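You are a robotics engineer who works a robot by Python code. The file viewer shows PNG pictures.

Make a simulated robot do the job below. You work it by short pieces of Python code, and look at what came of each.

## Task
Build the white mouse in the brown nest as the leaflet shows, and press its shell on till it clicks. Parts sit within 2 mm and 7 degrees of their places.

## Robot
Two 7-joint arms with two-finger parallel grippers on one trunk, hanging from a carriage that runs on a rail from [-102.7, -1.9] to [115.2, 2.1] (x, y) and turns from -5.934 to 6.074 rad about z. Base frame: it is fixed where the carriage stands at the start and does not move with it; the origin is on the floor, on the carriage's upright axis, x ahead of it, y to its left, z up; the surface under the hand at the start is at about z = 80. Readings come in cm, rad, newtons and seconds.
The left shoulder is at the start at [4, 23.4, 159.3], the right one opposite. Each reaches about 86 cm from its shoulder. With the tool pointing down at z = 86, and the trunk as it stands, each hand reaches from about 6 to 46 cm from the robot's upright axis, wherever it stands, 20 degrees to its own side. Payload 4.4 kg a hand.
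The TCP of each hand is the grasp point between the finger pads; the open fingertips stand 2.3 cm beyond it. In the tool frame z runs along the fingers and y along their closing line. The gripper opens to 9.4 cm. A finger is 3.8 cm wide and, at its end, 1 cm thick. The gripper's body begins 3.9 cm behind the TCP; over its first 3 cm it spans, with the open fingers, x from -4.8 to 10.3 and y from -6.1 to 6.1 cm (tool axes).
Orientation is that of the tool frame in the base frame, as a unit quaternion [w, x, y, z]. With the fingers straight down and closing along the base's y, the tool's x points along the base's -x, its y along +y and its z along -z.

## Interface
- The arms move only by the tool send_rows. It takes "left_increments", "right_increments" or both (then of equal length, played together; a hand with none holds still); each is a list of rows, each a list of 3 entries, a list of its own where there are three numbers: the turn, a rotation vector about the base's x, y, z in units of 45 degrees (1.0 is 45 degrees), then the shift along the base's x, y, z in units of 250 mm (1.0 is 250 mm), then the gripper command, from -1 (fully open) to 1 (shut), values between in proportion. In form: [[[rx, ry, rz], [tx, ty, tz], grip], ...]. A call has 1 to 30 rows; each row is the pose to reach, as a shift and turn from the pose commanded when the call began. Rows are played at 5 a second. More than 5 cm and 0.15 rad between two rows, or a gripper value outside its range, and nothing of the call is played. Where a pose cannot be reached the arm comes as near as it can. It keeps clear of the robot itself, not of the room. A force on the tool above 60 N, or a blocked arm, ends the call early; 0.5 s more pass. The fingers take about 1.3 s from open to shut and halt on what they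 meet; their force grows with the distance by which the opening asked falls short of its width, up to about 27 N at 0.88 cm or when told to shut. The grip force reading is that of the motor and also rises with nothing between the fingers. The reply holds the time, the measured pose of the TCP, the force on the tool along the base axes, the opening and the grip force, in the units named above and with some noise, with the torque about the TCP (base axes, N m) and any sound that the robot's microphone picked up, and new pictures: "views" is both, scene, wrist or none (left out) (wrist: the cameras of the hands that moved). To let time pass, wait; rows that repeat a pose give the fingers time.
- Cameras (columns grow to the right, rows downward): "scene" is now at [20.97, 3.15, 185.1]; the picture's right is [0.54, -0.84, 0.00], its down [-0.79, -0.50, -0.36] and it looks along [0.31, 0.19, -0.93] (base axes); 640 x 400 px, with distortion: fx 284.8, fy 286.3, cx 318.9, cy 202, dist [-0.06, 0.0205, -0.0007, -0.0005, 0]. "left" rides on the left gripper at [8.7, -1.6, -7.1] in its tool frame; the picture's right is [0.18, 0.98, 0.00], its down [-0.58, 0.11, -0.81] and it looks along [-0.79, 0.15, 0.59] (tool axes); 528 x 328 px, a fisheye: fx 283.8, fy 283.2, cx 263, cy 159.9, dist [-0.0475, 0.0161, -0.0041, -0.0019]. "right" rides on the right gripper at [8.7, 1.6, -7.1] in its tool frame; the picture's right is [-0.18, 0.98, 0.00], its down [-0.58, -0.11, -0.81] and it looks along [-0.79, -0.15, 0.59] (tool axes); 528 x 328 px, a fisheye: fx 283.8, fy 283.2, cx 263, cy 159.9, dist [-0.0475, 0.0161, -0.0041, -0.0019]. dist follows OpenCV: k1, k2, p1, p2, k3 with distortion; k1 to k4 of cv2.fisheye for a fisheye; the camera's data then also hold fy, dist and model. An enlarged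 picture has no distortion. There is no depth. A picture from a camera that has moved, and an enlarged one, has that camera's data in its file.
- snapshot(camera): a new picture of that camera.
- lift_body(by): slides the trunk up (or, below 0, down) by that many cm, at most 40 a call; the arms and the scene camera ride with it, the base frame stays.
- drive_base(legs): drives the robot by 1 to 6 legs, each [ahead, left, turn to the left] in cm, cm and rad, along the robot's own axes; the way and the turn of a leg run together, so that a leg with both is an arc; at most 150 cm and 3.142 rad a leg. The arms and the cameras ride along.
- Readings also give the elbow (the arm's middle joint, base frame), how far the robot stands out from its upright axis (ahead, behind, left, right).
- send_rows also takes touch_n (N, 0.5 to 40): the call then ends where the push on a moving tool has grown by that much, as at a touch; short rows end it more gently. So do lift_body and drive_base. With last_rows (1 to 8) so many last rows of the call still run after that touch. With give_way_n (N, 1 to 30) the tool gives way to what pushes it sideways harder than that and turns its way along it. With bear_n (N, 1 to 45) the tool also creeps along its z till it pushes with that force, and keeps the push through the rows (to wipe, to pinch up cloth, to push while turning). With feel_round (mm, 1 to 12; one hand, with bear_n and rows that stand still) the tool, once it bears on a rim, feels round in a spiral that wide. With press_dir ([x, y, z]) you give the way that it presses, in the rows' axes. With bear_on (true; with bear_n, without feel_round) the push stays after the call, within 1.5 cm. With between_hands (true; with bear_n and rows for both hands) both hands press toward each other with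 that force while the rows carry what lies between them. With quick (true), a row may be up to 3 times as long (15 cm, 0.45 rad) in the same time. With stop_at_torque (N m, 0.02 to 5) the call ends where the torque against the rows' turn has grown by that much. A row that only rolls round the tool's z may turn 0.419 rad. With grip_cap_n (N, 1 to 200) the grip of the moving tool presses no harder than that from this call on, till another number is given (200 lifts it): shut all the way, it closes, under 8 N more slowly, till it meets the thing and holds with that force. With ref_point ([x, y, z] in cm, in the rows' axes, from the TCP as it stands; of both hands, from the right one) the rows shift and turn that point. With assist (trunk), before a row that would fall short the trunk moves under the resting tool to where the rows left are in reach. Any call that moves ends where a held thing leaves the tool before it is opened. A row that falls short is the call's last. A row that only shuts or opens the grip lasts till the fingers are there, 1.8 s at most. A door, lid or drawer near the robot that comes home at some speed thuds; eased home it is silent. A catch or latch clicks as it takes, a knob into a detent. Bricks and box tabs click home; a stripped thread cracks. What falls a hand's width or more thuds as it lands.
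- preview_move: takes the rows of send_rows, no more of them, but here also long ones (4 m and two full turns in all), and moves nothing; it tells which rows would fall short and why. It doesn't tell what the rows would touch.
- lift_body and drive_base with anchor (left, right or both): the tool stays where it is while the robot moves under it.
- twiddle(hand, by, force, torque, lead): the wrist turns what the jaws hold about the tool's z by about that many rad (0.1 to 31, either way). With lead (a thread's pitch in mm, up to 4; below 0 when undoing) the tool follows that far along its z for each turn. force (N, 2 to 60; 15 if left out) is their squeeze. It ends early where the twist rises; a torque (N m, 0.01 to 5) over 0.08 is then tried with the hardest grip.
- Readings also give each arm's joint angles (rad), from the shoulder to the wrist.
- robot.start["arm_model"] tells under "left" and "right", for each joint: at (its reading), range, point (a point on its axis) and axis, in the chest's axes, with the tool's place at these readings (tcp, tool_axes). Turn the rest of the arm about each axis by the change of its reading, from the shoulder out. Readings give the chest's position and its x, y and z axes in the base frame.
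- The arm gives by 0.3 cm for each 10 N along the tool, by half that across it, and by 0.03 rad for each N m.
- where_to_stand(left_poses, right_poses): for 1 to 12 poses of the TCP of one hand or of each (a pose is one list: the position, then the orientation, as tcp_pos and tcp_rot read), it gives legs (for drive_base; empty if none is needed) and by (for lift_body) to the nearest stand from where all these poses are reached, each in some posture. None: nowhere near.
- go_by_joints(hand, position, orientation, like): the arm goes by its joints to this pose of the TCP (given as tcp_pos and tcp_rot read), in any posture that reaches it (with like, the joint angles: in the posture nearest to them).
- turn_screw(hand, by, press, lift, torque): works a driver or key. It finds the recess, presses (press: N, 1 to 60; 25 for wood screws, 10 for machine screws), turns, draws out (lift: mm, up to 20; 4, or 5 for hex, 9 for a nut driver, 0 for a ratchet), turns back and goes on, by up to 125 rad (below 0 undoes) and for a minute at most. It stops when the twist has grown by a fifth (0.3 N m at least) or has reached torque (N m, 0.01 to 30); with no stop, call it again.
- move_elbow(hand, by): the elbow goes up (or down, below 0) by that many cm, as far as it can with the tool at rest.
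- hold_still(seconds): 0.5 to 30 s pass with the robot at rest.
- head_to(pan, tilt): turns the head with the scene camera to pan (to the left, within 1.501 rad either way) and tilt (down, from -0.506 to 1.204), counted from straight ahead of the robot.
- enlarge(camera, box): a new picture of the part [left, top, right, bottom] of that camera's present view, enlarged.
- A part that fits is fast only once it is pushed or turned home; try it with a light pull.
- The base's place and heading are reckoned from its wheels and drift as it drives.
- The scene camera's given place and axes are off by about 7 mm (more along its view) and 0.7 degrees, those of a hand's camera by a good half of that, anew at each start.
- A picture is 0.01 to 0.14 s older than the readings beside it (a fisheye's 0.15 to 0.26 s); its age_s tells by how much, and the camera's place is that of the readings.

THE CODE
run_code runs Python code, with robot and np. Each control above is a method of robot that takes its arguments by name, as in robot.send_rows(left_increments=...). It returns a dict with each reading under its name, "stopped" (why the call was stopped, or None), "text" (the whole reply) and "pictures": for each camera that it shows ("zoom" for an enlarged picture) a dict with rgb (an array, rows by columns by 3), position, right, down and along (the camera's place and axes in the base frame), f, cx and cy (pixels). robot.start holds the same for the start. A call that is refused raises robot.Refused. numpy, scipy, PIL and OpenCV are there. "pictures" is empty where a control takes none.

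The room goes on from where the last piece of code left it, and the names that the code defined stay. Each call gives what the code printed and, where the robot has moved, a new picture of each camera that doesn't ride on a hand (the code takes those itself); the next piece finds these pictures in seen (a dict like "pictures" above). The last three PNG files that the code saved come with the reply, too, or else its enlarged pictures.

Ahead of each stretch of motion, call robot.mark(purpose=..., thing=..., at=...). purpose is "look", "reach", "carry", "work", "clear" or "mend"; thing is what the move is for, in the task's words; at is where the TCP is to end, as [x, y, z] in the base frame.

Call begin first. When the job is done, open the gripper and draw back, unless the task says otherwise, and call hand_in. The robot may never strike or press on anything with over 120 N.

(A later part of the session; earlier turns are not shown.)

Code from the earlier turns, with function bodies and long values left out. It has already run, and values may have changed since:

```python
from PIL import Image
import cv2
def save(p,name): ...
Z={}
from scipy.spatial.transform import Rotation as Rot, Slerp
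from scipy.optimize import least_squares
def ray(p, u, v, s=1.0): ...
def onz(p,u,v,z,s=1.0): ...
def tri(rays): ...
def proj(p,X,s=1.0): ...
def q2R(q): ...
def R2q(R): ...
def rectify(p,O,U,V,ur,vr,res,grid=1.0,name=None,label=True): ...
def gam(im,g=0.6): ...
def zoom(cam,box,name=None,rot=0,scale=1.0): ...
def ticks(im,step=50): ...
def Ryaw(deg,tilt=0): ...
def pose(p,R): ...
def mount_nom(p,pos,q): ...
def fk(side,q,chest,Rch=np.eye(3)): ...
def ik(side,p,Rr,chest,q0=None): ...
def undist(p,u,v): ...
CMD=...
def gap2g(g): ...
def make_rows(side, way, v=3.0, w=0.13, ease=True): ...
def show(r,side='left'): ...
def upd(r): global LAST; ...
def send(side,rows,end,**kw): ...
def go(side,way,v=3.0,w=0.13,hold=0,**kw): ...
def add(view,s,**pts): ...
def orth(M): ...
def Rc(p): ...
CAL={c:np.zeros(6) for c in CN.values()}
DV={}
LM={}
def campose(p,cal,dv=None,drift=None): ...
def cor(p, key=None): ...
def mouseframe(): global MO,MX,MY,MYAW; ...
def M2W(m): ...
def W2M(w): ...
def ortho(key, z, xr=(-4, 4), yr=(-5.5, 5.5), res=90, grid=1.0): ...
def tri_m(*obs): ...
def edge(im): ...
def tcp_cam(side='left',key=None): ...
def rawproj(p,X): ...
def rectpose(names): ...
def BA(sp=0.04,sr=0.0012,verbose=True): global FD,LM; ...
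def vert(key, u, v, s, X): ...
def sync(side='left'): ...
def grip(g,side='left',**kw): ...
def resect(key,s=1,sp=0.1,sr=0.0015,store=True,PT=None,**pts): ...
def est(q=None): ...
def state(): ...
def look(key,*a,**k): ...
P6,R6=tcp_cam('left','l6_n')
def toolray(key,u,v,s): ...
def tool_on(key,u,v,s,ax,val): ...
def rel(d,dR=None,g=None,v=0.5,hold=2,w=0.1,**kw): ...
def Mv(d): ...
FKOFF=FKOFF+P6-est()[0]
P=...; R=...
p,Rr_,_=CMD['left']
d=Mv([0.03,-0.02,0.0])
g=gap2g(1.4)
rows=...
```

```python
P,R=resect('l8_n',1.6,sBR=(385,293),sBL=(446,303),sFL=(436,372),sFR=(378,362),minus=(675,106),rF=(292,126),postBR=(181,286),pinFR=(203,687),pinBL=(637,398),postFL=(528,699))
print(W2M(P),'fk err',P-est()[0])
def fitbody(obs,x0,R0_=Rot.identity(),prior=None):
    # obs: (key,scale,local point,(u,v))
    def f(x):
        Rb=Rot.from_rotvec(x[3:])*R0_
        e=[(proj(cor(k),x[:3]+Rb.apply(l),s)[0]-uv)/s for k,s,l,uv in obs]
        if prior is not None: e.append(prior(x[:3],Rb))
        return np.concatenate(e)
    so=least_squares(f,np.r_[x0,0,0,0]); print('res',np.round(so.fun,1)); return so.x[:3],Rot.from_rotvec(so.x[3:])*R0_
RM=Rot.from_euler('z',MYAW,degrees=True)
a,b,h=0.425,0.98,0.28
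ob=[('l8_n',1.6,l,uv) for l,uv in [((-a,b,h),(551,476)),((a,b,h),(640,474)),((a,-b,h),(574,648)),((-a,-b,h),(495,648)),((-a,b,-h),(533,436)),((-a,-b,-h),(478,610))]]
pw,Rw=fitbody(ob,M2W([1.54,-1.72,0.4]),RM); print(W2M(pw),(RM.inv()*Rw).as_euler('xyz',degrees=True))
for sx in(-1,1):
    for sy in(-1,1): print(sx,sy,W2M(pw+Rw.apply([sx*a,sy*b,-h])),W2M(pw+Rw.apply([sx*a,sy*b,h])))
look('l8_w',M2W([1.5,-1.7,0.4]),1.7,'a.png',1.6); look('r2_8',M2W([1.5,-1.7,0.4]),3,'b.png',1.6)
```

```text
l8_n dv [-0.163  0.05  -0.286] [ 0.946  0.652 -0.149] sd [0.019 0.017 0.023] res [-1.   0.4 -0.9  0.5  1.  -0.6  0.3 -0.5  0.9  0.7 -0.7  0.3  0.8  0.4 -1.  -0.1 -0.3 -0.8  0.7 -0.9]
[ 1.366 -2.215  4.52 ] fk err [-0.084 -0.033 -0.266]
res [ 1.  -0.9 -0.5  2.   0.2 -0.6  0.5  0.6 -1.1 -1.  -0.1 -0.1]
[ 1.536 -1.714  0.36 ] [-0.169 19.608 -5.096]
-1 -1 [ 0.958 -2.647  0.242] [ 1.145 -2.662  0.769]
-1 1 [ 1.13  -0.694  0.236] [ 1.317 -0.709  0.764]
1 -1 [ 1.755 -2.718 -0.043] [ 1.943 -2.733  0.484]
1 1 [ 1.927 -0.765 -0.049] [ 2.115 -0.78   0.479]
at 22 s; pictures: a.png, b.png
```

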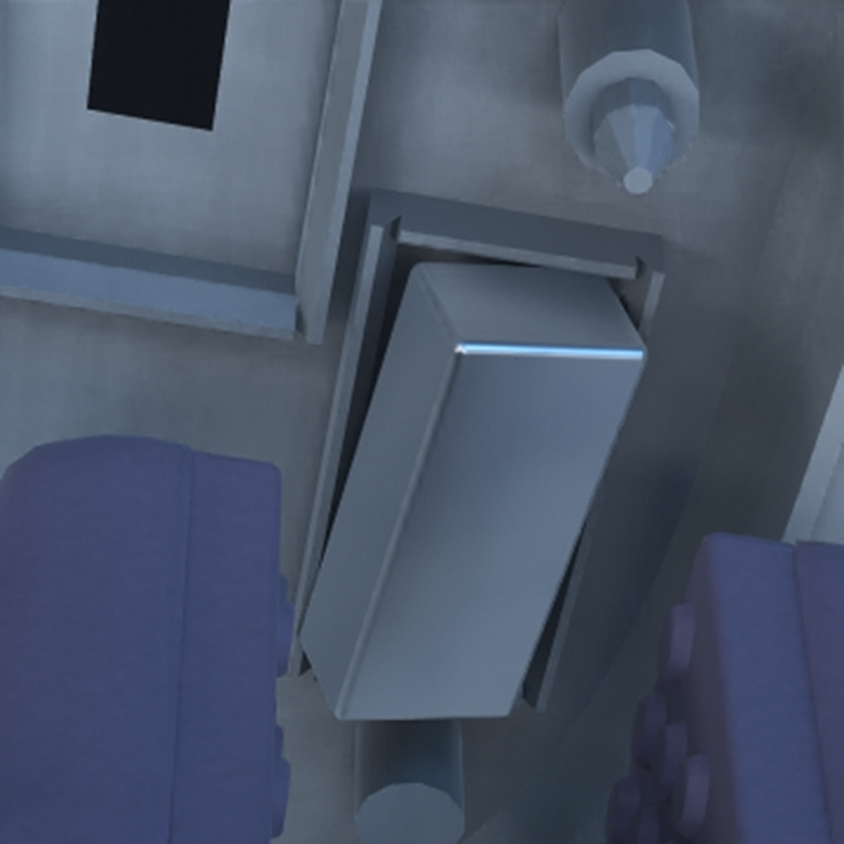

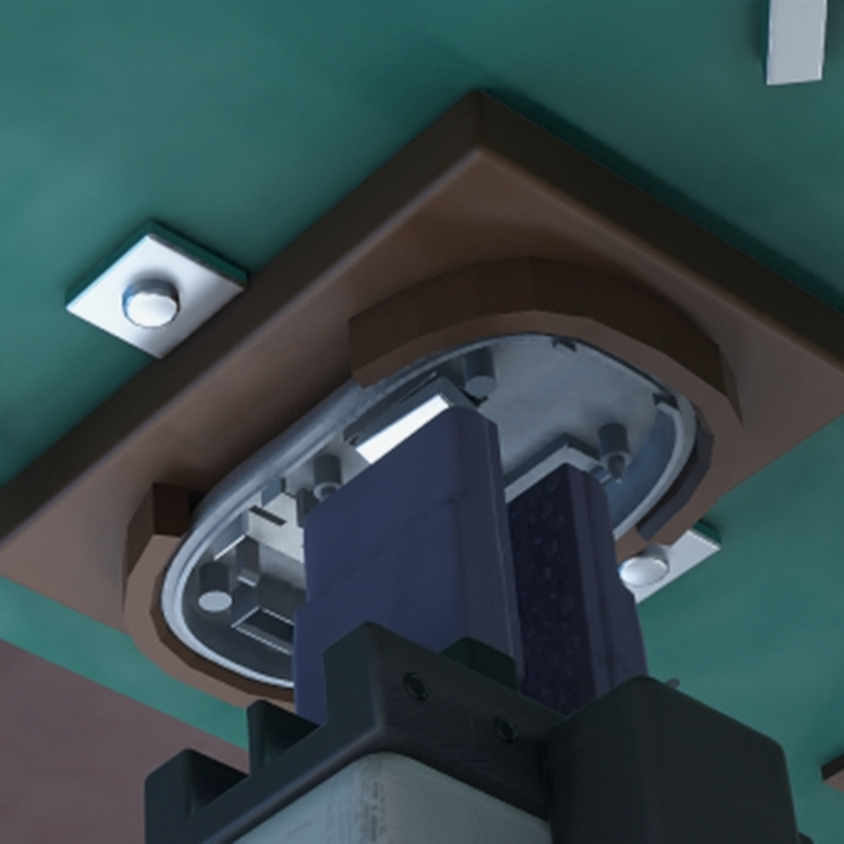

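```python
p,Rr_,_=CMD['left']; cur=W2M(p); print(cur)
t1=M2W([2.75,-2.08,4.4]); t2=M2W([2.75,-2.08,2.88])
robot.mark(purpose='mend',thing='first weight',at=t2.tolist())
g=gap2g(4.0)
r=go('left',[(t1,Rr_,g),(t2,Rr_,g)],v=0.35,hold=3)
P,R=state(); print(W2M(P))
look('l9_n',M2W([0.5,-1,0]),3.3,'a.png',1.6)
```

```text
[ 1.481 -2.117  4.802]
t 24.6 stop None pos [57.73, 12.41, 84.48] F [-0.1, 0.7, 0.1] T [0.0, -0.02, 0.03] gap 4.0 gf 0.0 elb [37.34, 35.68, 111.31] chest [22.98, 0.39, 145.25]
  extra {'left_mean force': [-0.01, 0.3, 0.42], 'right_mean force': [-0.15, 0.33, 0.03], "left joints allow a turn about the tool's z of": [3.316, -2.967]}
fk [57.726 12.448 84.569] -cmd [-0.049 -0.063 -0.051] rot mrad [-0.1 -0.5  4.4] | cam-fk [-0.079 -0.113 -0.058] [-0.1  0.8 -5. ] read-fk [ 0.004 -0.038 -0.089]
[ 2.7   -2.142  2.829]
at 25 s; pictures: scene, a.png
```

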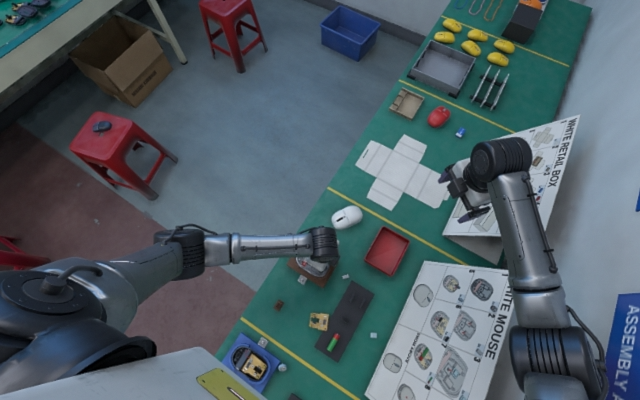

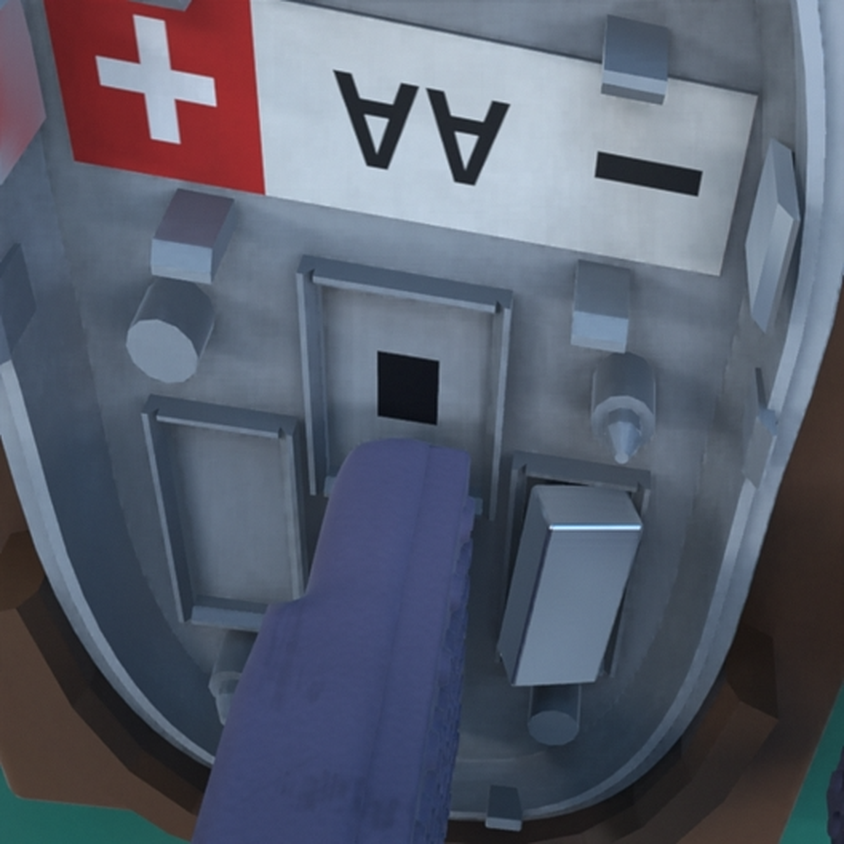

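```python
P,R=resect('l9_n',1.6,sBR=(378,351),sBL=(439,360),sFL=(437,424),sFR=(378,416),minus=(648,173),plus=(156,80),rF=(265,193),postBR=(161,350),pinBL=(623,458),postFL=(553,727))
m=W2M(P); print(m,'fk err',P-est()[0])
ob+=[('l9_n',1.6,l,uv) for l,uv in [((-a,b,h),(549,527)),((a,b,h),(642,526)),((a,-b,h),(596,682)),((-a,-b,h),(512,685)),((-a,b,-h),(532,487)),((-a,-b,-h),(497,647))]]
pw,Rw=fitbody(ob,M2W([1.54,-1.72,0.4]),RM); print(W2M(pw),(RM.inv()*Rw).as_euler('xyz',degrees=True))
gp=2*(m[0]-1.18); print(gp)
g=gap2g(gp); z3=[0,0,0]
r=send('left',[[z3,z3,g]]*3,[CMD['left'][0],CMD['left'][1],g],grip_cap_n=6)
look('l10_n',M2W([1.2,-1.5,0.2]),2.2,'a.png',1.4)
```

```text
l9_n dv [0.036 0.106 0.014] [ 0.552 -0.166  0.162] sd [0.017 0.016 0.02 ] res [-1.2  0.  -0.4  0.4  0.7 -0.2  0.4 -1.1  1.2  0.4  0.4 -0.4 -1.7  0.1  0.9  0.5 -0.8  0.2  0.6 -0. ]
[ 2.659 -2.144  2.78 ] fk err [-0.04  -0.003 -0.049]
res [ 0.8 -0.8 -0.1  1.8  0.5 -0.3  0.4  1.2 -1.5 -1.2 -0.3  0.1  0.5  0.5 -0.6  0.4 -1.1 -0.4  0.6  1.1  0.1 -1.3  0.8 -0.9]
[ 1.522 -1.647  0.456] [ 0.245 19.673 -4.805]
2.9587306961151145
t 26.2 stop None pos [57.74, 12.41, 84.48] F [0.7, -1.2, -0.6] T [0.01, -0.01, 0.0] gap 3.14 gf 0.1 elb [37.34, 35.68, 111.31] chest [22.98, 0.39, 145.25]
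  extra {'left_mean force': [-0.05, -0.01, 0.06], 'right_mean force': [-0.21, -0.23, 0.06], "left joints allow a turn about the tool's z of": [3.316, -2.967]}
at 26 s; pictures: scene, a.png
```

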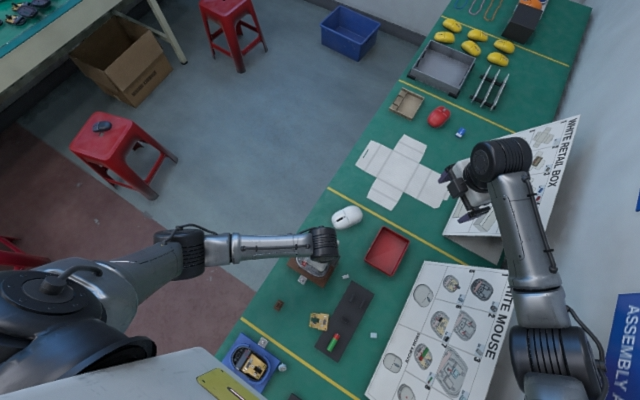

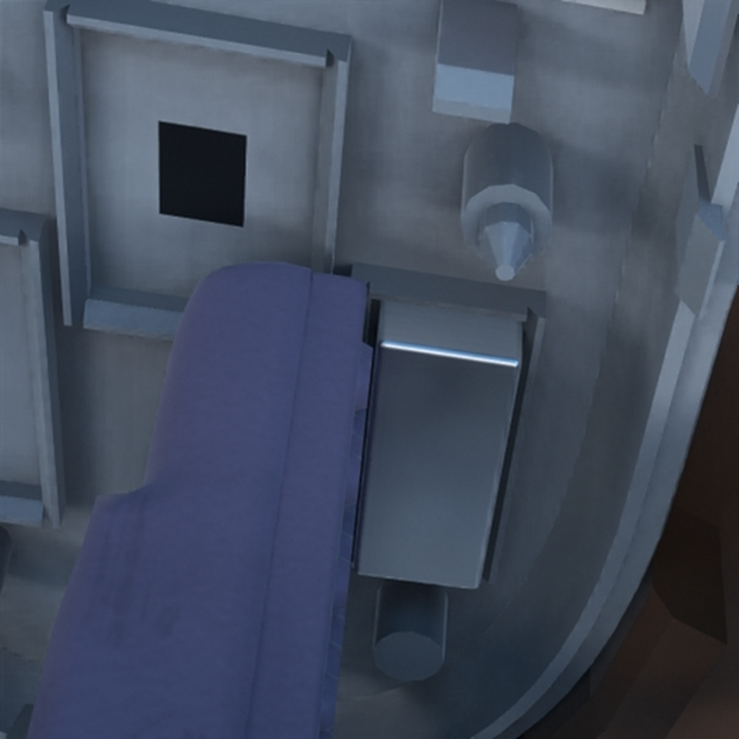

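```python
resect('l10_n',1.4,sBR=(160,121),sBL=(247,135),sFL=(244,227),sFR=(160,214),pinBL=(505,272),postFL=(409,656))
for uv in [(380,343),(520,364),(478,589),(357,574)]: print(W2M(onz(cor('l10_n'),*uv,MO[2]+0.55,1.4)))
w2,y2,_=rectpose(['w2a','w2b','w2c','w2d']); print(w2,y2,_); TZ=w2[2]-0.56
Rg=Ryaw(y2); tgt=w2-Rg.apply([0.05,0,0]); tgt[2]=w2[2]+2.3+0.55
robot.mark(purpose='reach',thing='second weight',at=[tgt[0],tgt[1],w2[2]+2.12])
p,Rr_,_=CMD['left']; g=gap2g(1.7)
r=go('left',[(p+[-0.15,0,0.5],Rr_,gap2g(3.3)),(p+[-0.15,-0.3,2],Rr_,gap2g(3.3)),(tgt+[0,0.5,3.2],Rg,g),(tgt,Rg,g)],v=1.4,hold=3,grip_cap_n=10)
state()
look('l11_w',w2,3.3,'a.png',1.4); look('r2_11',M2W([0,-1,0.4]),4.5,'b.png',1.4)
```

```text
l10_n dv [0.046 0.084 0.019] [ 0.756 -0.042  0.109] sd [0.017 0.021 0.03 ] res [-1.3  0.7 -0.8  0.4  0.7 -1.1  0.6 -1.   0.6  1.2  0.3 -0.3]
[ 1.141 -0.696  0.55 ]
[ 2.012 -0.697  0.55 ]
[ 2.009 -2.655  0.55 ]
[ 1.153 -2.662  0.55 ]
[57.037  3.685 80.548] -42.98893773995178 [0.839 1.953]
t 29.3 stop None pos [57.05, 3.58, 83.5] F [-0.3, -0.2, -0.9] T [0.03, 0.01, -0.02] gap 1.63 gf 0.0 elb [34.52, 25.44, 108.77] chest [22.98, 0.39, 145.25]
  extra {'left_mean force': [0.22, -0.29, -0.1], 'right_mean force': [0.0, 0.38, 0.23], "left joints allow a turn about the tool's z of": [4.014, -1.571]}
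fk [57.023  3.619 83.481] -cmd [-0.05  -0.032  0.082] rot mrad [ 0.8 -0.9  5.3] | cam-fk [-0.04   0.069 -0.063] [-0.8 -0.1 -2. ] read-fk [ 0.027 -0.039  0.019]
at 29 s; pictures: scene, a.png, b.png
```

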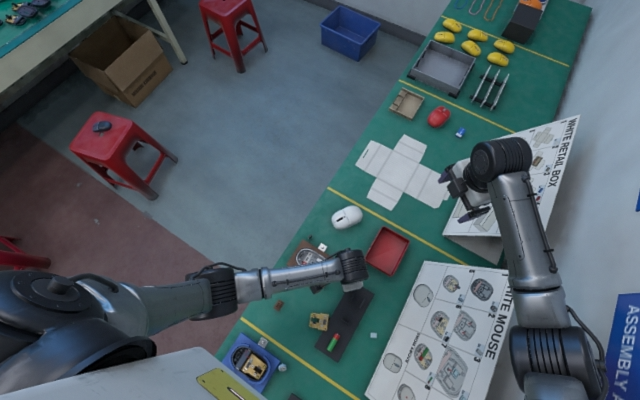

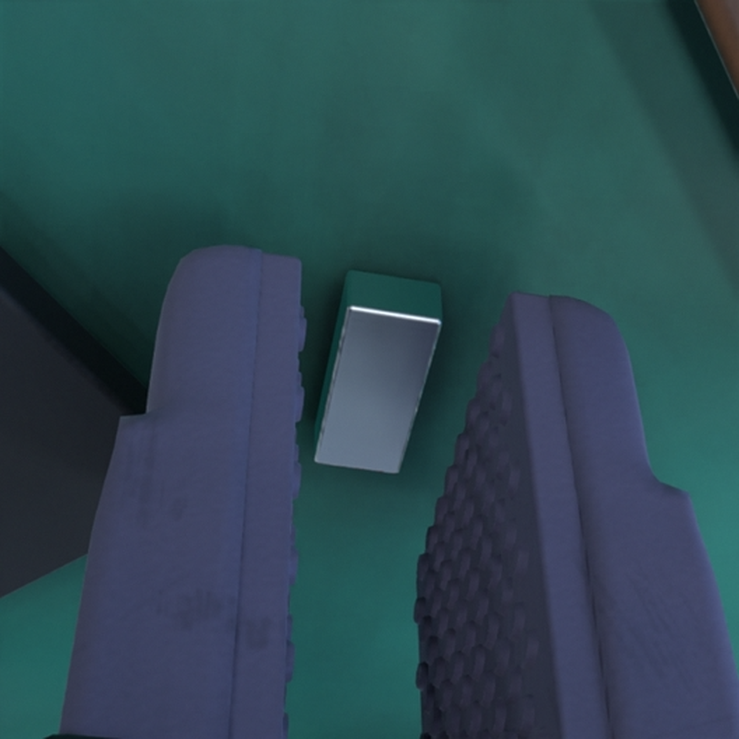

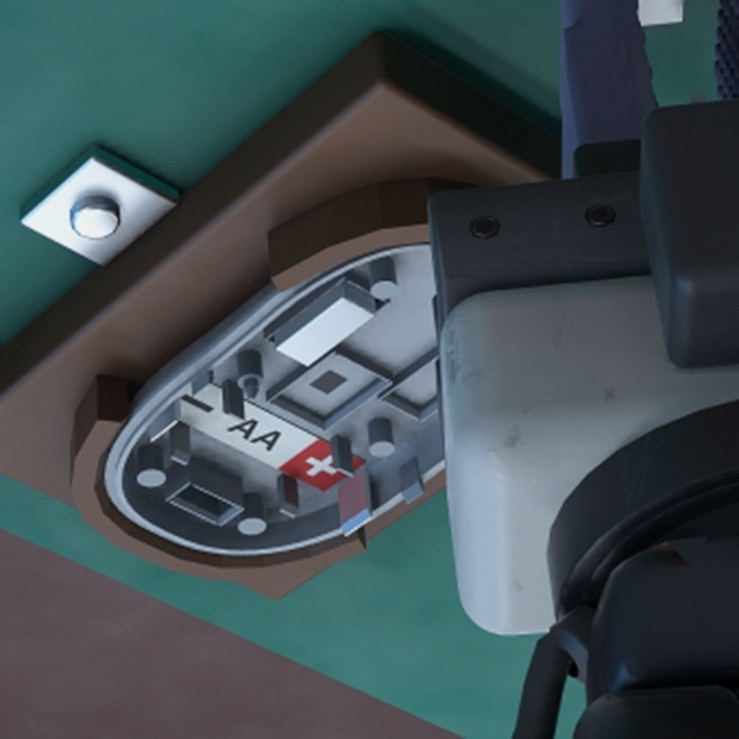

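```python
P,R=resect('l11_w',1.4,w2d=(348,306),w2a=(442,320),w2b=(398,474),w2c=(314,461)); print(P,R.inv().apply(w2-P),'fk err',P-est()[0])
look('r2_11b',w2+[0,0,0.5],3,'a.png',1.4)
```

```text
l11_w dv [ 0.105 -0.127 -0.104] [-0.321  0.019  0.054] sd [0.037 0.027 0.051] res [ 1.5 -0.1 -1.8 -0.  -1.2 -1.2  1.4  1.4]
[57.088  3.559 83.315] [0.126 0.056 2.767] fk err [ 0.065 -0.06  -0.166]
at 29 s; pictures: a.png
```

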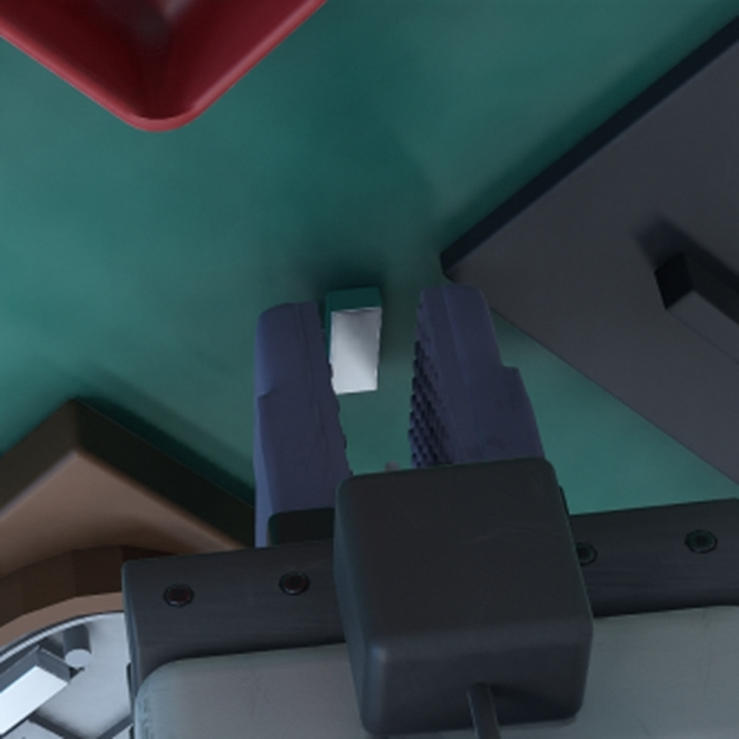

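```python
tc,e=tri([ray(cor('s2_nest'),1397,772,2.4),ray(cor('r2_11b'),445,275,1.4)]); print(tc,e,'in tool',R.inv().apply(tc-P))
te=onz(cor('r2_11b'),739,482,tc[2],1.4); print(te,R.inv().apply(te-P))
def fc(sx,sy,g): return np.array([sx*(1.9+FD[0]),sy*(g/2+0.04+FD[1]),2.3+FD[2]])
print(proj(cor('r2_11b'),[P+R.apply(fc(-1,1,1.63)),P+R.apply(fc(-1,-1,1.63)),P+[0,0,0.1]+R.apply(fc(-1,-1,1.63)),LM['w2c'],LM['w2d']],1.4))
Image.fromarray(gam(Z['r2_11b']['rgb'][170:300,170:370])).resize((1000,650),Image.BICUBIC).save('a.png')
```

```text
[57.2    1.539 80.543] [np.float64(0.03073000742402631), np.float64(0.03073000742403786)] in tool [-1.452 -1.408  2.773]
[48.918  1.387 80.543] [ 4.522 -7.146  2.765]
[[316.209 290.728]
 [421.683 278.595]
 [422.587 282.532]
 [384.128 307.882]
 [378.643 389.522]]
at 29 s; pictures: a.png
```

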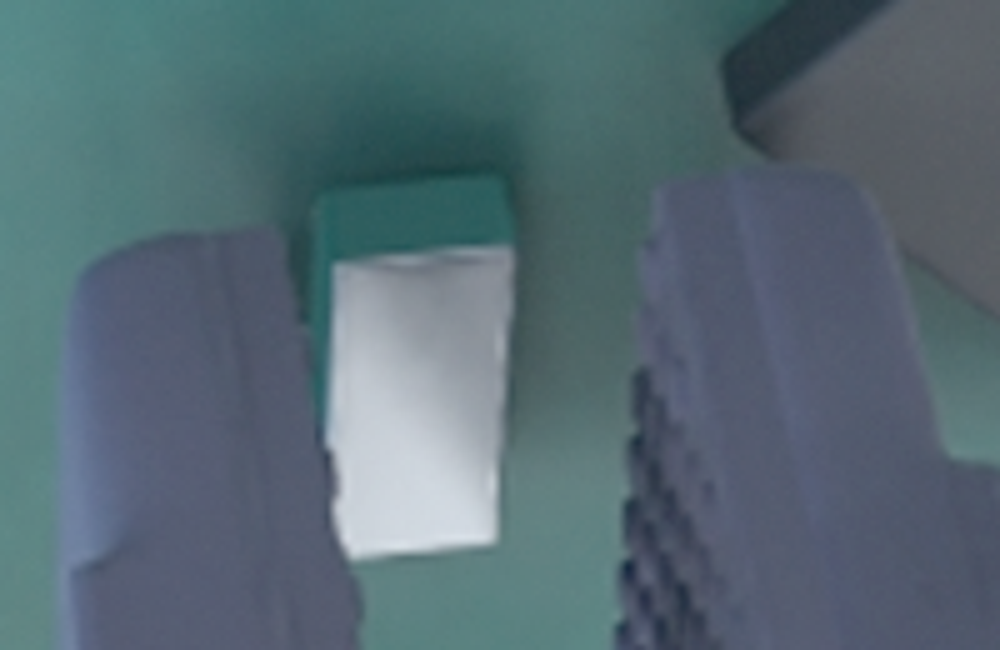

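```python
tgt=w2+Rg.apply([0.72,0.03,0])+[0.05,0.01,0]; tgt[2]=w2[2]+2.3-0.19
g=gap2g(1.35)
r=go('left',[(tgt+[0,0,0.5],Rg,g),(tgt,Rg,g)],v=0.35,hold=2)
P,R=state(); hv=R.inv().apply(w2-P); print(hv)
if abs(r['left_mean force'][2])<1.2 and 2.0<hv[2]<2.2:
    r=grip(1.0); P,R=state(); print(R.inv().apply(w2-P))
look('l12_w',w2,3,'a.png',1.4)
```

```text
t 30.7 stop None pos [56.48, 4.21, 82.6] F [-0.1, -0.6, 0.1] T [-0.02, 0.03, 0.0] gap 1.37 gf 0.0 elb [34.14, 25.73, 108.32] chest [22.98, 0.39, 145.25]
  extra {'left_mean force': [-0.27, 0.06, 0.38], 'right_mean force': [0.0, 0.09, -0.13], "left joints allow a turn about the tool's z of": [4.189, -1.571]}
fk [56.506  4.257 82.618] -cmd [-0.074  0.049 -0.041] rot mrad [ 2.3 -0.1  4.4] | cam-fk [-0.09   0.039 -0.007] [-1.2  0.6 -2.4] read-fk [-0.026 -0.047 -0.018]
[-0.781 -0.064  2.068]
t 31.7 stop None pos [56.48, 4.21, 82.59] F [0.1, -0.1, 0.0] T [-0.03, 0.03, 0.01] gap 0.86 gf 10.5 elb [34.14, 25.73, 108.32] chest [22.98, 0.39, 145.25]
  extra {'left_mean force': [0.05, 0.07, 0.22], 'right_mean force': [0.0, -0.08, 0.0], "left joints allow a turn about the tool's z of": [4.189, -1.571]}
fk [56.529  4.234 82.618] -cmd [-0.052  0.026 -0.041] rot mrad [ 0.8 -1.5  4.4] | cam-fk [-0.123  0.062 -0.017] [ 0.2  2.  -2.4] read-fk [-0.049 -0.024 -0.028]
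[-0.745 -0.062  2.069]
at 32 s; pictures: scene, a.png
```

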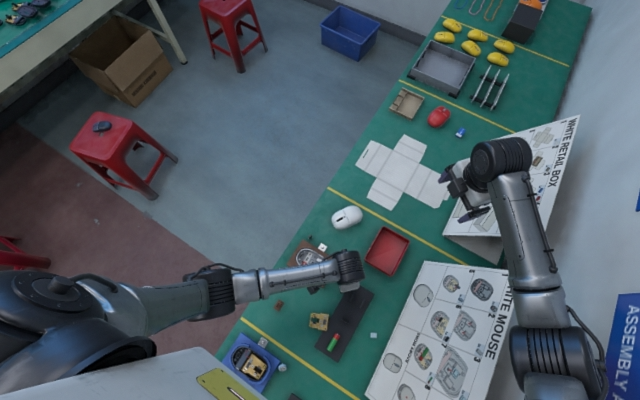

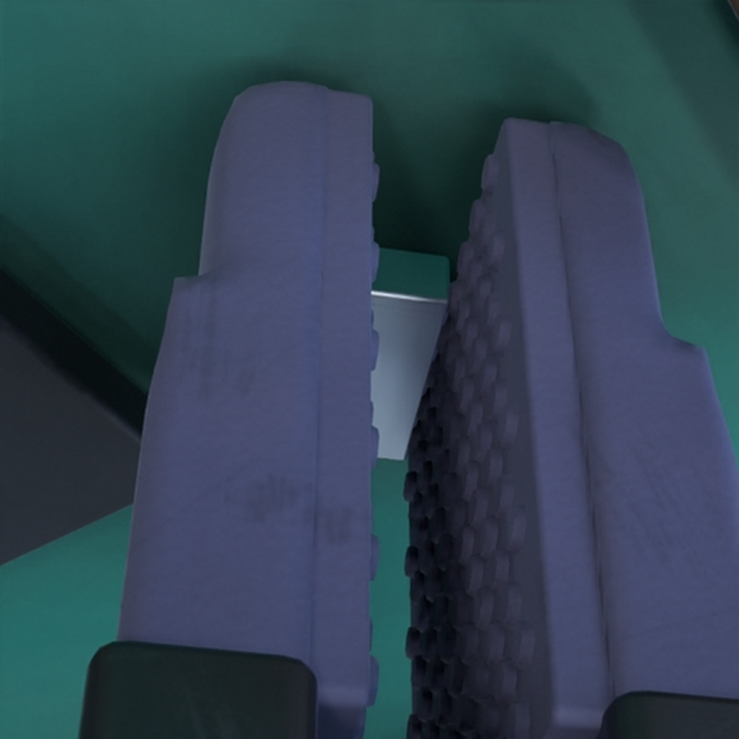

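```python
c1,c2=tool_on('l12_w',449,303,1.4,2,2.06),tool_on('l12_w',404,460,1.4,2,2.06); print(c1,c2); hx=(c1[0]+c2[0])/2
Rp=Ryaw(MYAW+90-0.15); tgt=M2W([-1.54,-1.71,1.65+2.3])-Rp.apply([hx,0,0])
robot.mark(purpose='carry',thing='second weight',at=[tgt[0],tgt[1],MO[2]+3.25])
p,Rr_,_=CMD['left']
r=go('left',[(p+[0,0,1.5],Rr_,1),(p+[0,0.3,4.2],Ryaw(-25),1),(tgt+[0,0,1.2],Rp,1),(tgt,Rp,1)],v=1.4,w=0.145,hold=3)
state()
look('l13_n',M2W([-0.3,-1,0]),4.5,'a.png'); look('r2_13',M2W([0,-1,0.5]),5,'b.png',1.4)
```

```text
[0.192 0.431 2.06 ] [-1.783  0.439  2.06 ]
t 36.4 stop None pos [53.41, 11.99, 85.62] F [0.7, -0.8, -0.5] T [0.0, 0.01, -0.01] gap 0.85 gf 10.1 elb [21.65, 16.46, 108.95] chest [22.98, 0.39, 145.27]
  extra {'left_mean force': [0.14, -0.43, -0.33], 'right_mean force': [0.3, -0.04, -0.07], "left joints allow a turn about the tool's z of": [6.283, 0.0]}
fk [53.467 11.993 85.653] -cmd [-0.026 -0.006 -0.038] rot mrad [2.1 3.  5.1] | cam-fk [ 0.037  0.108 -0.097] [ 1.3 -0.1 -3.3] read-fk [-0.057 -0.003 -0.033]
at 36 s; pictures: scene, a.png, b.png
```

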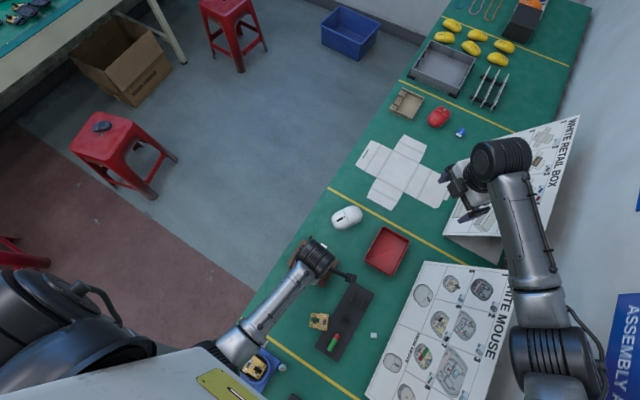

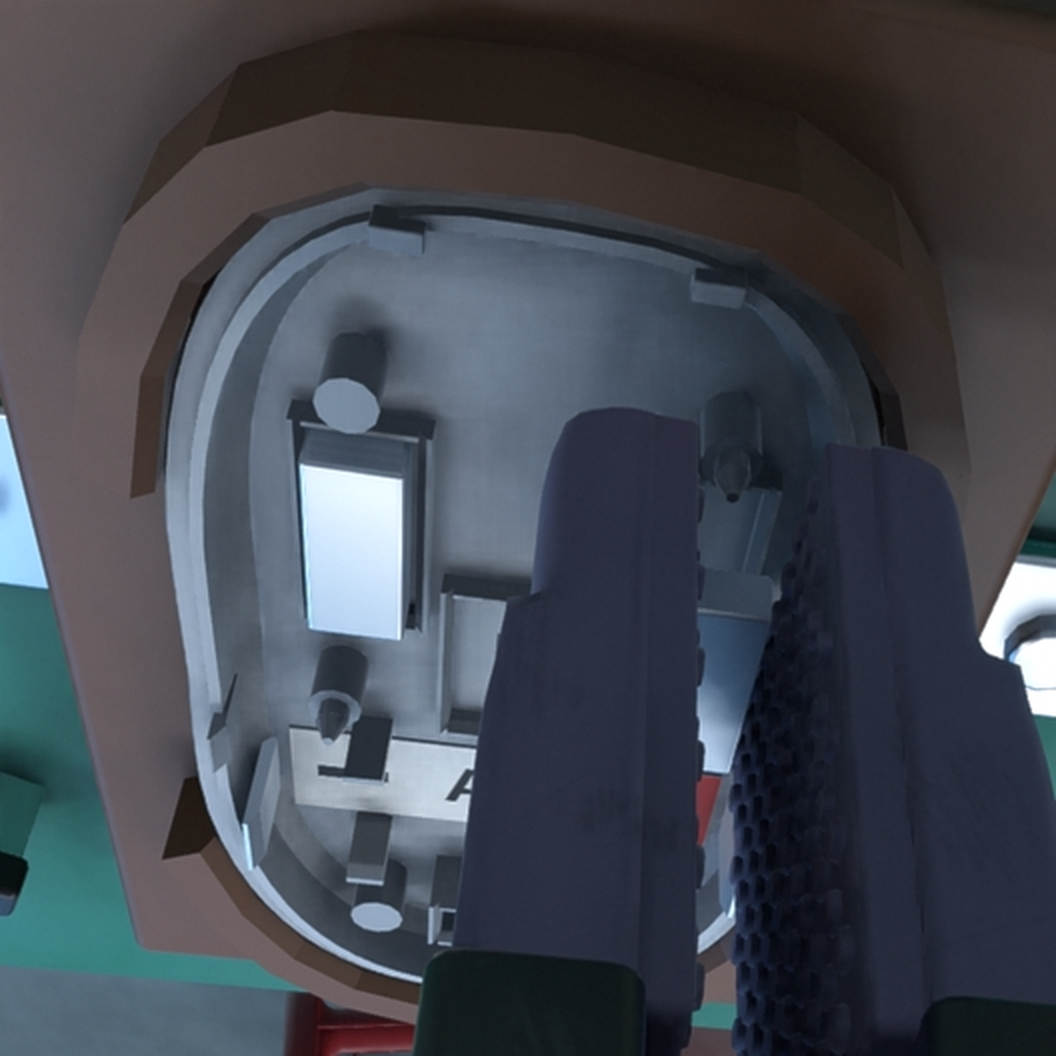

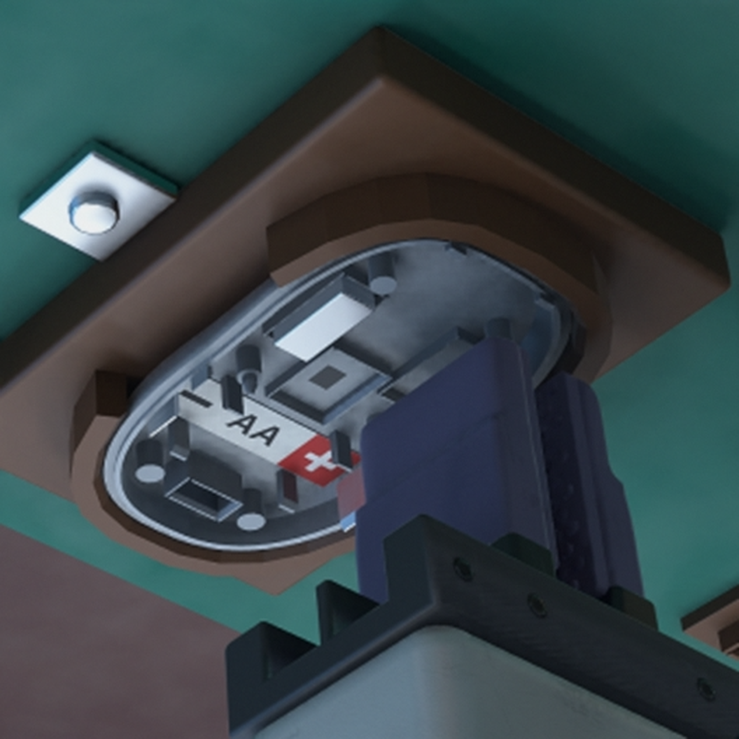

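```python
add('l13_n',2,postFL=(346,404),pinFR=(732,497),pinBL=(327,740),bossL=(376,916),nBL=(162,859),dLF=(428,907),dLB=(428,944),minus=(353,773))
add('l9_n',1.6,sBR=(378,351),sBL=(439,360),sFL=(437,424),sFR=(378,416),minus=(648,173),plus=(156,80),rF=(265,193),postBR=(161,350),pinBL=(623,458),postFL=(553,727))
BA(sp=0.07,sr=0.0012,verbose=False); print(CAL['left'],FD,MO,MYAW,DV['l13'])
P,R=tcp_cam('left','l13_n'); print(W2M(P),(R*Ryaw(MYAW+90).inv()).as_rotvec()*1e3,'fk err',P-est()[0])
c1,c2=tool_on('l13_n',772,622,2,2,2.06),tool_on('l13_n',727,775,2,2,2.06); print(c1,c2,tool_on('l13_n',770,577,2,2,2.62)); hx=(c1[0]+c2[0])/2
print('weight bottom centre',W2M(P+R.apply([hx,0,2.62])))
for n in ('pinFR','pinBL','postBR','postFL','bossL'): print(n,W2M(LM[n]),proj(cor('l13_n'),LM[n],2))
for uv in [(300,463),(404,477),(401,640),(307,629)]: print(W2M(onz(cor('l13_n'),*uv,MO[2]+0.55,2)))
```

```text
[-0.016  0.045  0.432  0.004  0.003  0.003] [-0.045  0.034 -0.002] [54.993 14.536 81.745] 1.162965208193011 [-0.089 -0.078  0.006 -0.     0.    -0.   ]
[-1.629 -2.483  3.813] [ 2.952  3.095 -0.868] fk err [-0.052  0.027 -0.095]
[0.188 0.427 2.06 ] [-1.807  0.423  2.06 ] [0.187 0.424 2.62 ]
weight bottom centre [-1.636 -1.666  1.195]
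pinFR [-1.6   -3.357  1.086] [[732.813 497.217]]
pinBL [1.794 0.297 1.088] [[326.683 741.394]]
postBR [-1.806  0.287  0.618] [[685.453 748.164]]
postFL [ 1.593 -3.349  0.616] [[346.072 403.715]]
bossL [1.398 3.89  0.657] [[375.776 915.061]]
[ 2.001 -2.633  0.55 ]
[ 1.132 -2.644  0.55 ]
[ 1.143 -0.693  0.55 ]
[ 2.028 -0.68   0.55 ]
at 36 s; pictures: none, as the robot has not moved
```

```python
def track(ref,new,names,half=0.35,srch=0.45,res=80,PT=None,minc=0.7):
    PT=PT or LM; a,b=cor(ref),cor(new); out={}
    for n in names:
        X=PT[n]
        T=cv2.cvtColor(rectify(a,X,[1,0,0],[0,1,0],(-half,half),(-half,half),res,0),cv2.COLOR_RGB2GRAY)
        S=cv2.cvtColor(rectify(b,X,[1,0,0],[0,1,0],(-half-srch,half+srch),(-half-srch,half+srch),res,0),cv2.COLOR_RGB2GRAY)
        C=cv2.matchTemplate(S,T,cv2.TM_CCOEFF_NORMED); j,i=np.unravel_index(C.argmax(),C.shape)
        if C.max()<minc or min(i,j)==0 or i==C.shape[1]-1 or j==C.shape[0]-1: print('lost',n,round(float(C.max()),2)); continue
        di=(C[j,i-1]-C[j,i+1])/(2*(C[j,i-1]-2*C[j,i]+C[j,i+1])); dj=(C[j-1,i]-C[j+1,i])/(2*(C[j-1,i]-2*C[j,i]+C[j+1,i]))
        out[n]=tuple(proj(b,X+[(i+di)/res-srch,(j+dj)/res-srch,0])[0])
    return out
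def auto(ref,new,names,PT=None,**k): return resect(new,1,PT=PT,**track(ref,new,names,PT=PT,**k))
FKOFF=FKOFF+P-est()[0]
r=rel(Mv([0.09,-0.035,-0.5]),v=0.2,hold=3)
P,R=state(); print(W2M(P))
look('l14_n',M2W([-0.3,-1,0]),4.5,'a.png',1.4)
P,R=auto('l13_n','l14_n',['postFL','pinFR','pinBL','bossL','nBL','minus'],half=0.28)
print(W2M(P),'weight',W2M(P+R.apply([hx,0,2.62])),(R*Ryaw(MYAW+90).inv()).as_rotvec()*1e3)
```

```text
t 37.9 stop None pos [53.49, 11.86, 85.14] F [-0.7, -0.6, 0.5] T [0.01, 0.02, 0.01] gap 0.85 gf 9.7 elb [21.68, 16.51, 108.67] chest [22.98, 0.39, 145.27]
  extra {'left_mean force': [0.01, -0.08, 0.25], 'right_mean force': [0.25, 0.32, 0.18], "left joints allow a turn about the tool's z of": [6.283, 0.0]}
fk [53.497 11.976 85.052] -cmd [-0.086  0.011 -0.138] rot mrad [2.4 1.9 5.8] | cam-fk [-0.108 -0.002  0.027] [ 0.4  0.4 -2.9] read-fk [-0.007 -0.116  0.088]
[-1.548 -2.529  3.307]
l14_n dv [ 0.096 -0.027  0.001] [-0.909 -0.01  -1.332] sd [0.019 0.023 0.031] res [ 0.4 -0.2  0.4  0.5 -0.4  1.9 -0.2 -0.4 -0.2 -0.5 -0.2 -1.5]
[-1.548 -2.561  3.327] weight [-1.553 -1.746  0.708] [ 1.908  2.309 -1.075]
at 38 s; pictures: scene, a.png
```

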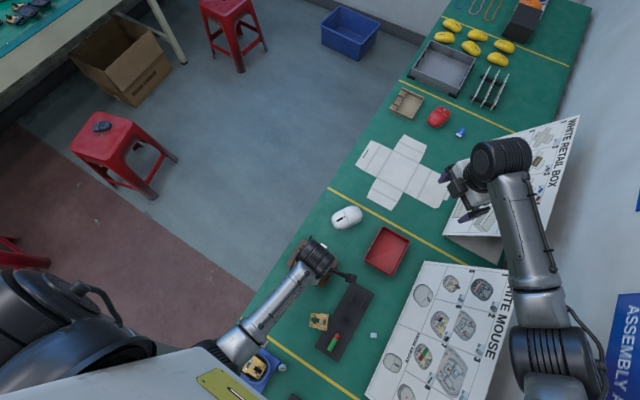

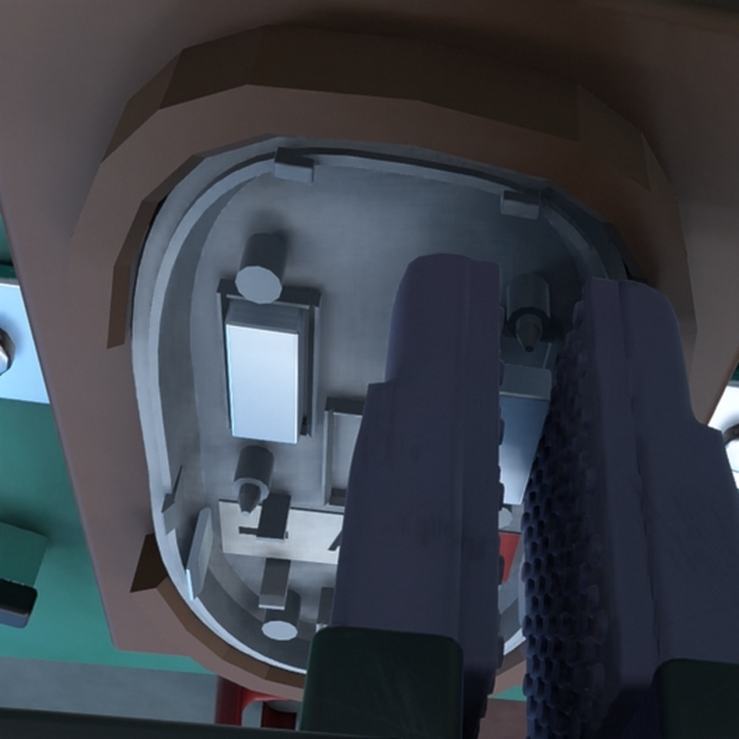

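```python
robot.mark(purpose='clear',thing='second weight',at=(P+[0,0,2]).tolist())
g=gap2g(1.4); d=Mv([0,0.02,-0.04]); dd=(d/25).tolist()
r=send('left',[[z3,dd,1.0],[z3,dd,1.0],[z3,dd,g],[z3,dd,g]],[CMD['left'][0]+d,CMD['left'][1],g],grip_cap_n=3)
P,R=state(); print(W2M(P))
look('l15_n',M2W([-0.3,-1,0]),3.5,'a.png',1.4)
```

```text
t 39.0 stop None pos [53.52, 11.88, 85.13] F [0.1, 0.4, 0.3] T [0.02, 0.02, 0.0] gap 1.44 gf 0.0 elb [22.29, 16.51, 108.78] chest [22.98, 0.39, 145.27]
  extra {'left_mean force': [-0.19, -0.22, -0.16], 'right_mean force': [-0.16, 0.23, 0.08], "left joints allow a turn about the tool's z of": [6.283, 0.0]}
fk [53.473 11.972 85.021] -cmd [-0.11  -0.014 -0.129] rot mrad [2.5 2.9 4.6] | cam-fk [-0.054  0.023  0.048] [ 0.3 -0.4 -1.8] read-fk [ 0.047 -0.092  0.109]
[-1.572 -2.533  3.276]
at 39 s; pictures: scene, a.png
```

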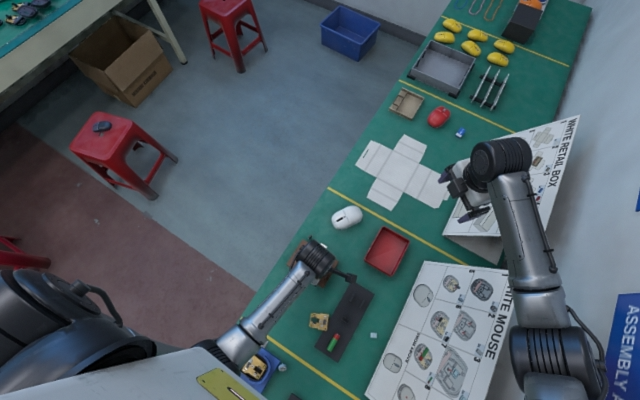

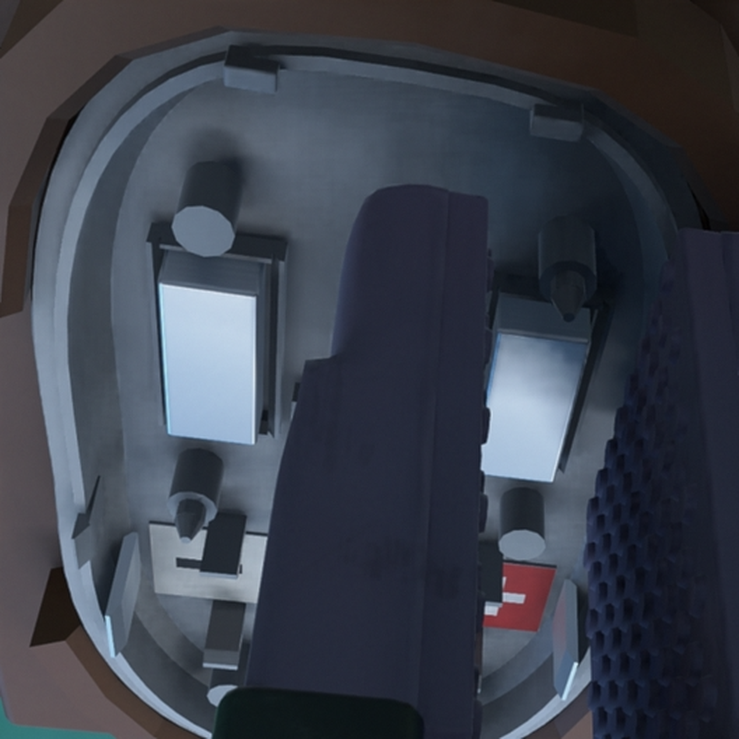

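```python
auto('l13_n','l15_n',['postFL','pinFR','pinBL','nBL','minus'],half=0.28)
for uv in [(495,331),(588,343),(553,482)]: print(W2M(onz(cor('l15_n'),*uv,MO[2]+0.55,1.4)))
l0=onz(cor('s_tray'),938,530,80.4,2); print(l0)
a_=look('s2_lens',l0,3); b_=look('r2_lens',l0,2.5)
Image.fromarray(np.hstack([np.pad(a_['rgb'],((0,131),(0,0),(0,0))),b_['rgb']])).save('a.png')
```

```text
lost pinFR 0.76
l15_n dv [ 0.092 -0.022 -0.001] [-0.745 -0.14  -1.222] sd [0.021 0.03  0.037] res [ 0.7 -0.2 -0.2  2.5 -0.3 -0.6 -0.3 -1.9]
[-1.047 -2.62   0.55 ]
[-1.933 -2.633  0.55 ]
[-1.967 -0.69   0.55 ]
[ 47.148 -11.789  80.4  ]
at 39 s; pictures: a.png
```

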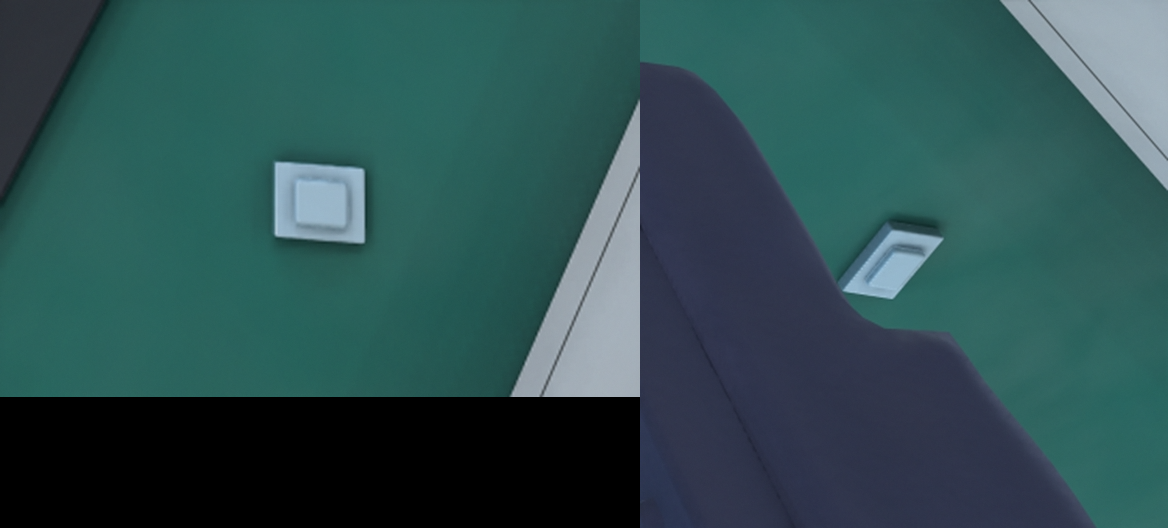

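```python
cs=[(274,162),(365,169),(365,244),(274,237)]; cr=[(893-640,235),(944-640,238),(892-640,299),(843-640,293)]
Ps=np.array([onz(cor('s2_lens'),*uv,TZ+0.3) for uv in cs]); print(Ps,np.linalg.norm(Ps-np.roll(Ps,1,0),axis=1))
print([np.round(tri([ray(cor('s2_lens'),*cs[(i+1)%4]),ray(cor('r2_lens'),*cr[i])])[0],2) for i in range(4)])
Pb=np.array([onz(cor('s2_lens'),*uv,TZ+0.5) for uv in [(296,180),(346,184),(346,226),(296,222)]]); print(Pb.mean(0),np.linalg.norm(Pb-np.roll(Pb,1,0),axis=1))
lc=Ps.mean(0); d=Ps[1]+Ps[2]-Ps[0]-Ps[3]; yl=np.degrees(np.arctan2(d[1],d[0])); print(lc,yl)
Rg=Ryaw(yl); tgt=lc-Rg.apply([1.0,0,0]); tgt[2]=TZ+0.5+2.3+1.3
robot.mark(purpose='reach',thing='lens',at=[tgt[0],tgt[1],TZ+2.65])
p,Rr_,_=CMD['left']; g=gap2g(1.6)
r=go('left',[(p+[0,0,1.2],Rr_,gap2g(1.4)),(p+[-0.3,-1.5,3.5],Ryaw(75),g),(tgt+[0.3,1,3],Rg,g),(tgt,Rg,g)],v=1.8,w=0.148,hold=3,grip_cap_n=8)
FKOFF=np.array([0.1,-0.01,0.05]); state()
look('l16_lens',lc,2.5,'a.png',1.6); look('r2_16',lc+[0,0,0.6],2.5,'b.png',1.6); look('r2_16n',M2W([0,-0.5,0.3]),5.5,'c.png',1.4)
```

```text
[[ 47.299 -10.757  80.288]
 [ 48.135 -12.268  80.288]
 [ 46.998 -12.888  80.288]
 [ 46.166 -11.386  80.288]] [1.296 1.727 1.295 1.717]
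[array([ 48.13, -12.2 ,  80.47]), array([ 47.  , -12.85,  80.32]), array([ 46.17, -11.36,  80.29]), array([ 47.3 , -10.74,  80.36])]
[ 47.156 -11.816  80.488] [0.724 0.946 0.724 0.943]
[ 47.149 -11.825  80.288] -61.01594389016776
t 44.1 stop None pos [47.72, -12.71, 84.04] F [-0.2, 0.0, -0.4] T [-0.02, -0.01, 0.03] gap 1.44 gf 0.1 elb [34.27, 15.56, 109.2] chest [23.05, 0.39, 145.29]
  extra {'left_mean force': [0.09, 0.0, -0.15], 'right_mean force': [0.04, -0.01, -0.03], "left joints allow a turn about the tool's z of": [3.84, -0.175]}
fk [ 47.876 -12.729  84.105] -cmd [ 0.242 -0.03   0.017] rot mrad [ 2.4 -1.2  5.4] | cam-fk [-0.294  0.151 -0.008] [ 1.5  2.3 -3.9] read-fk [-0.156  0.019 -0.065]
at 44 s; pictures: scene, a.png, b.png, c.png
```

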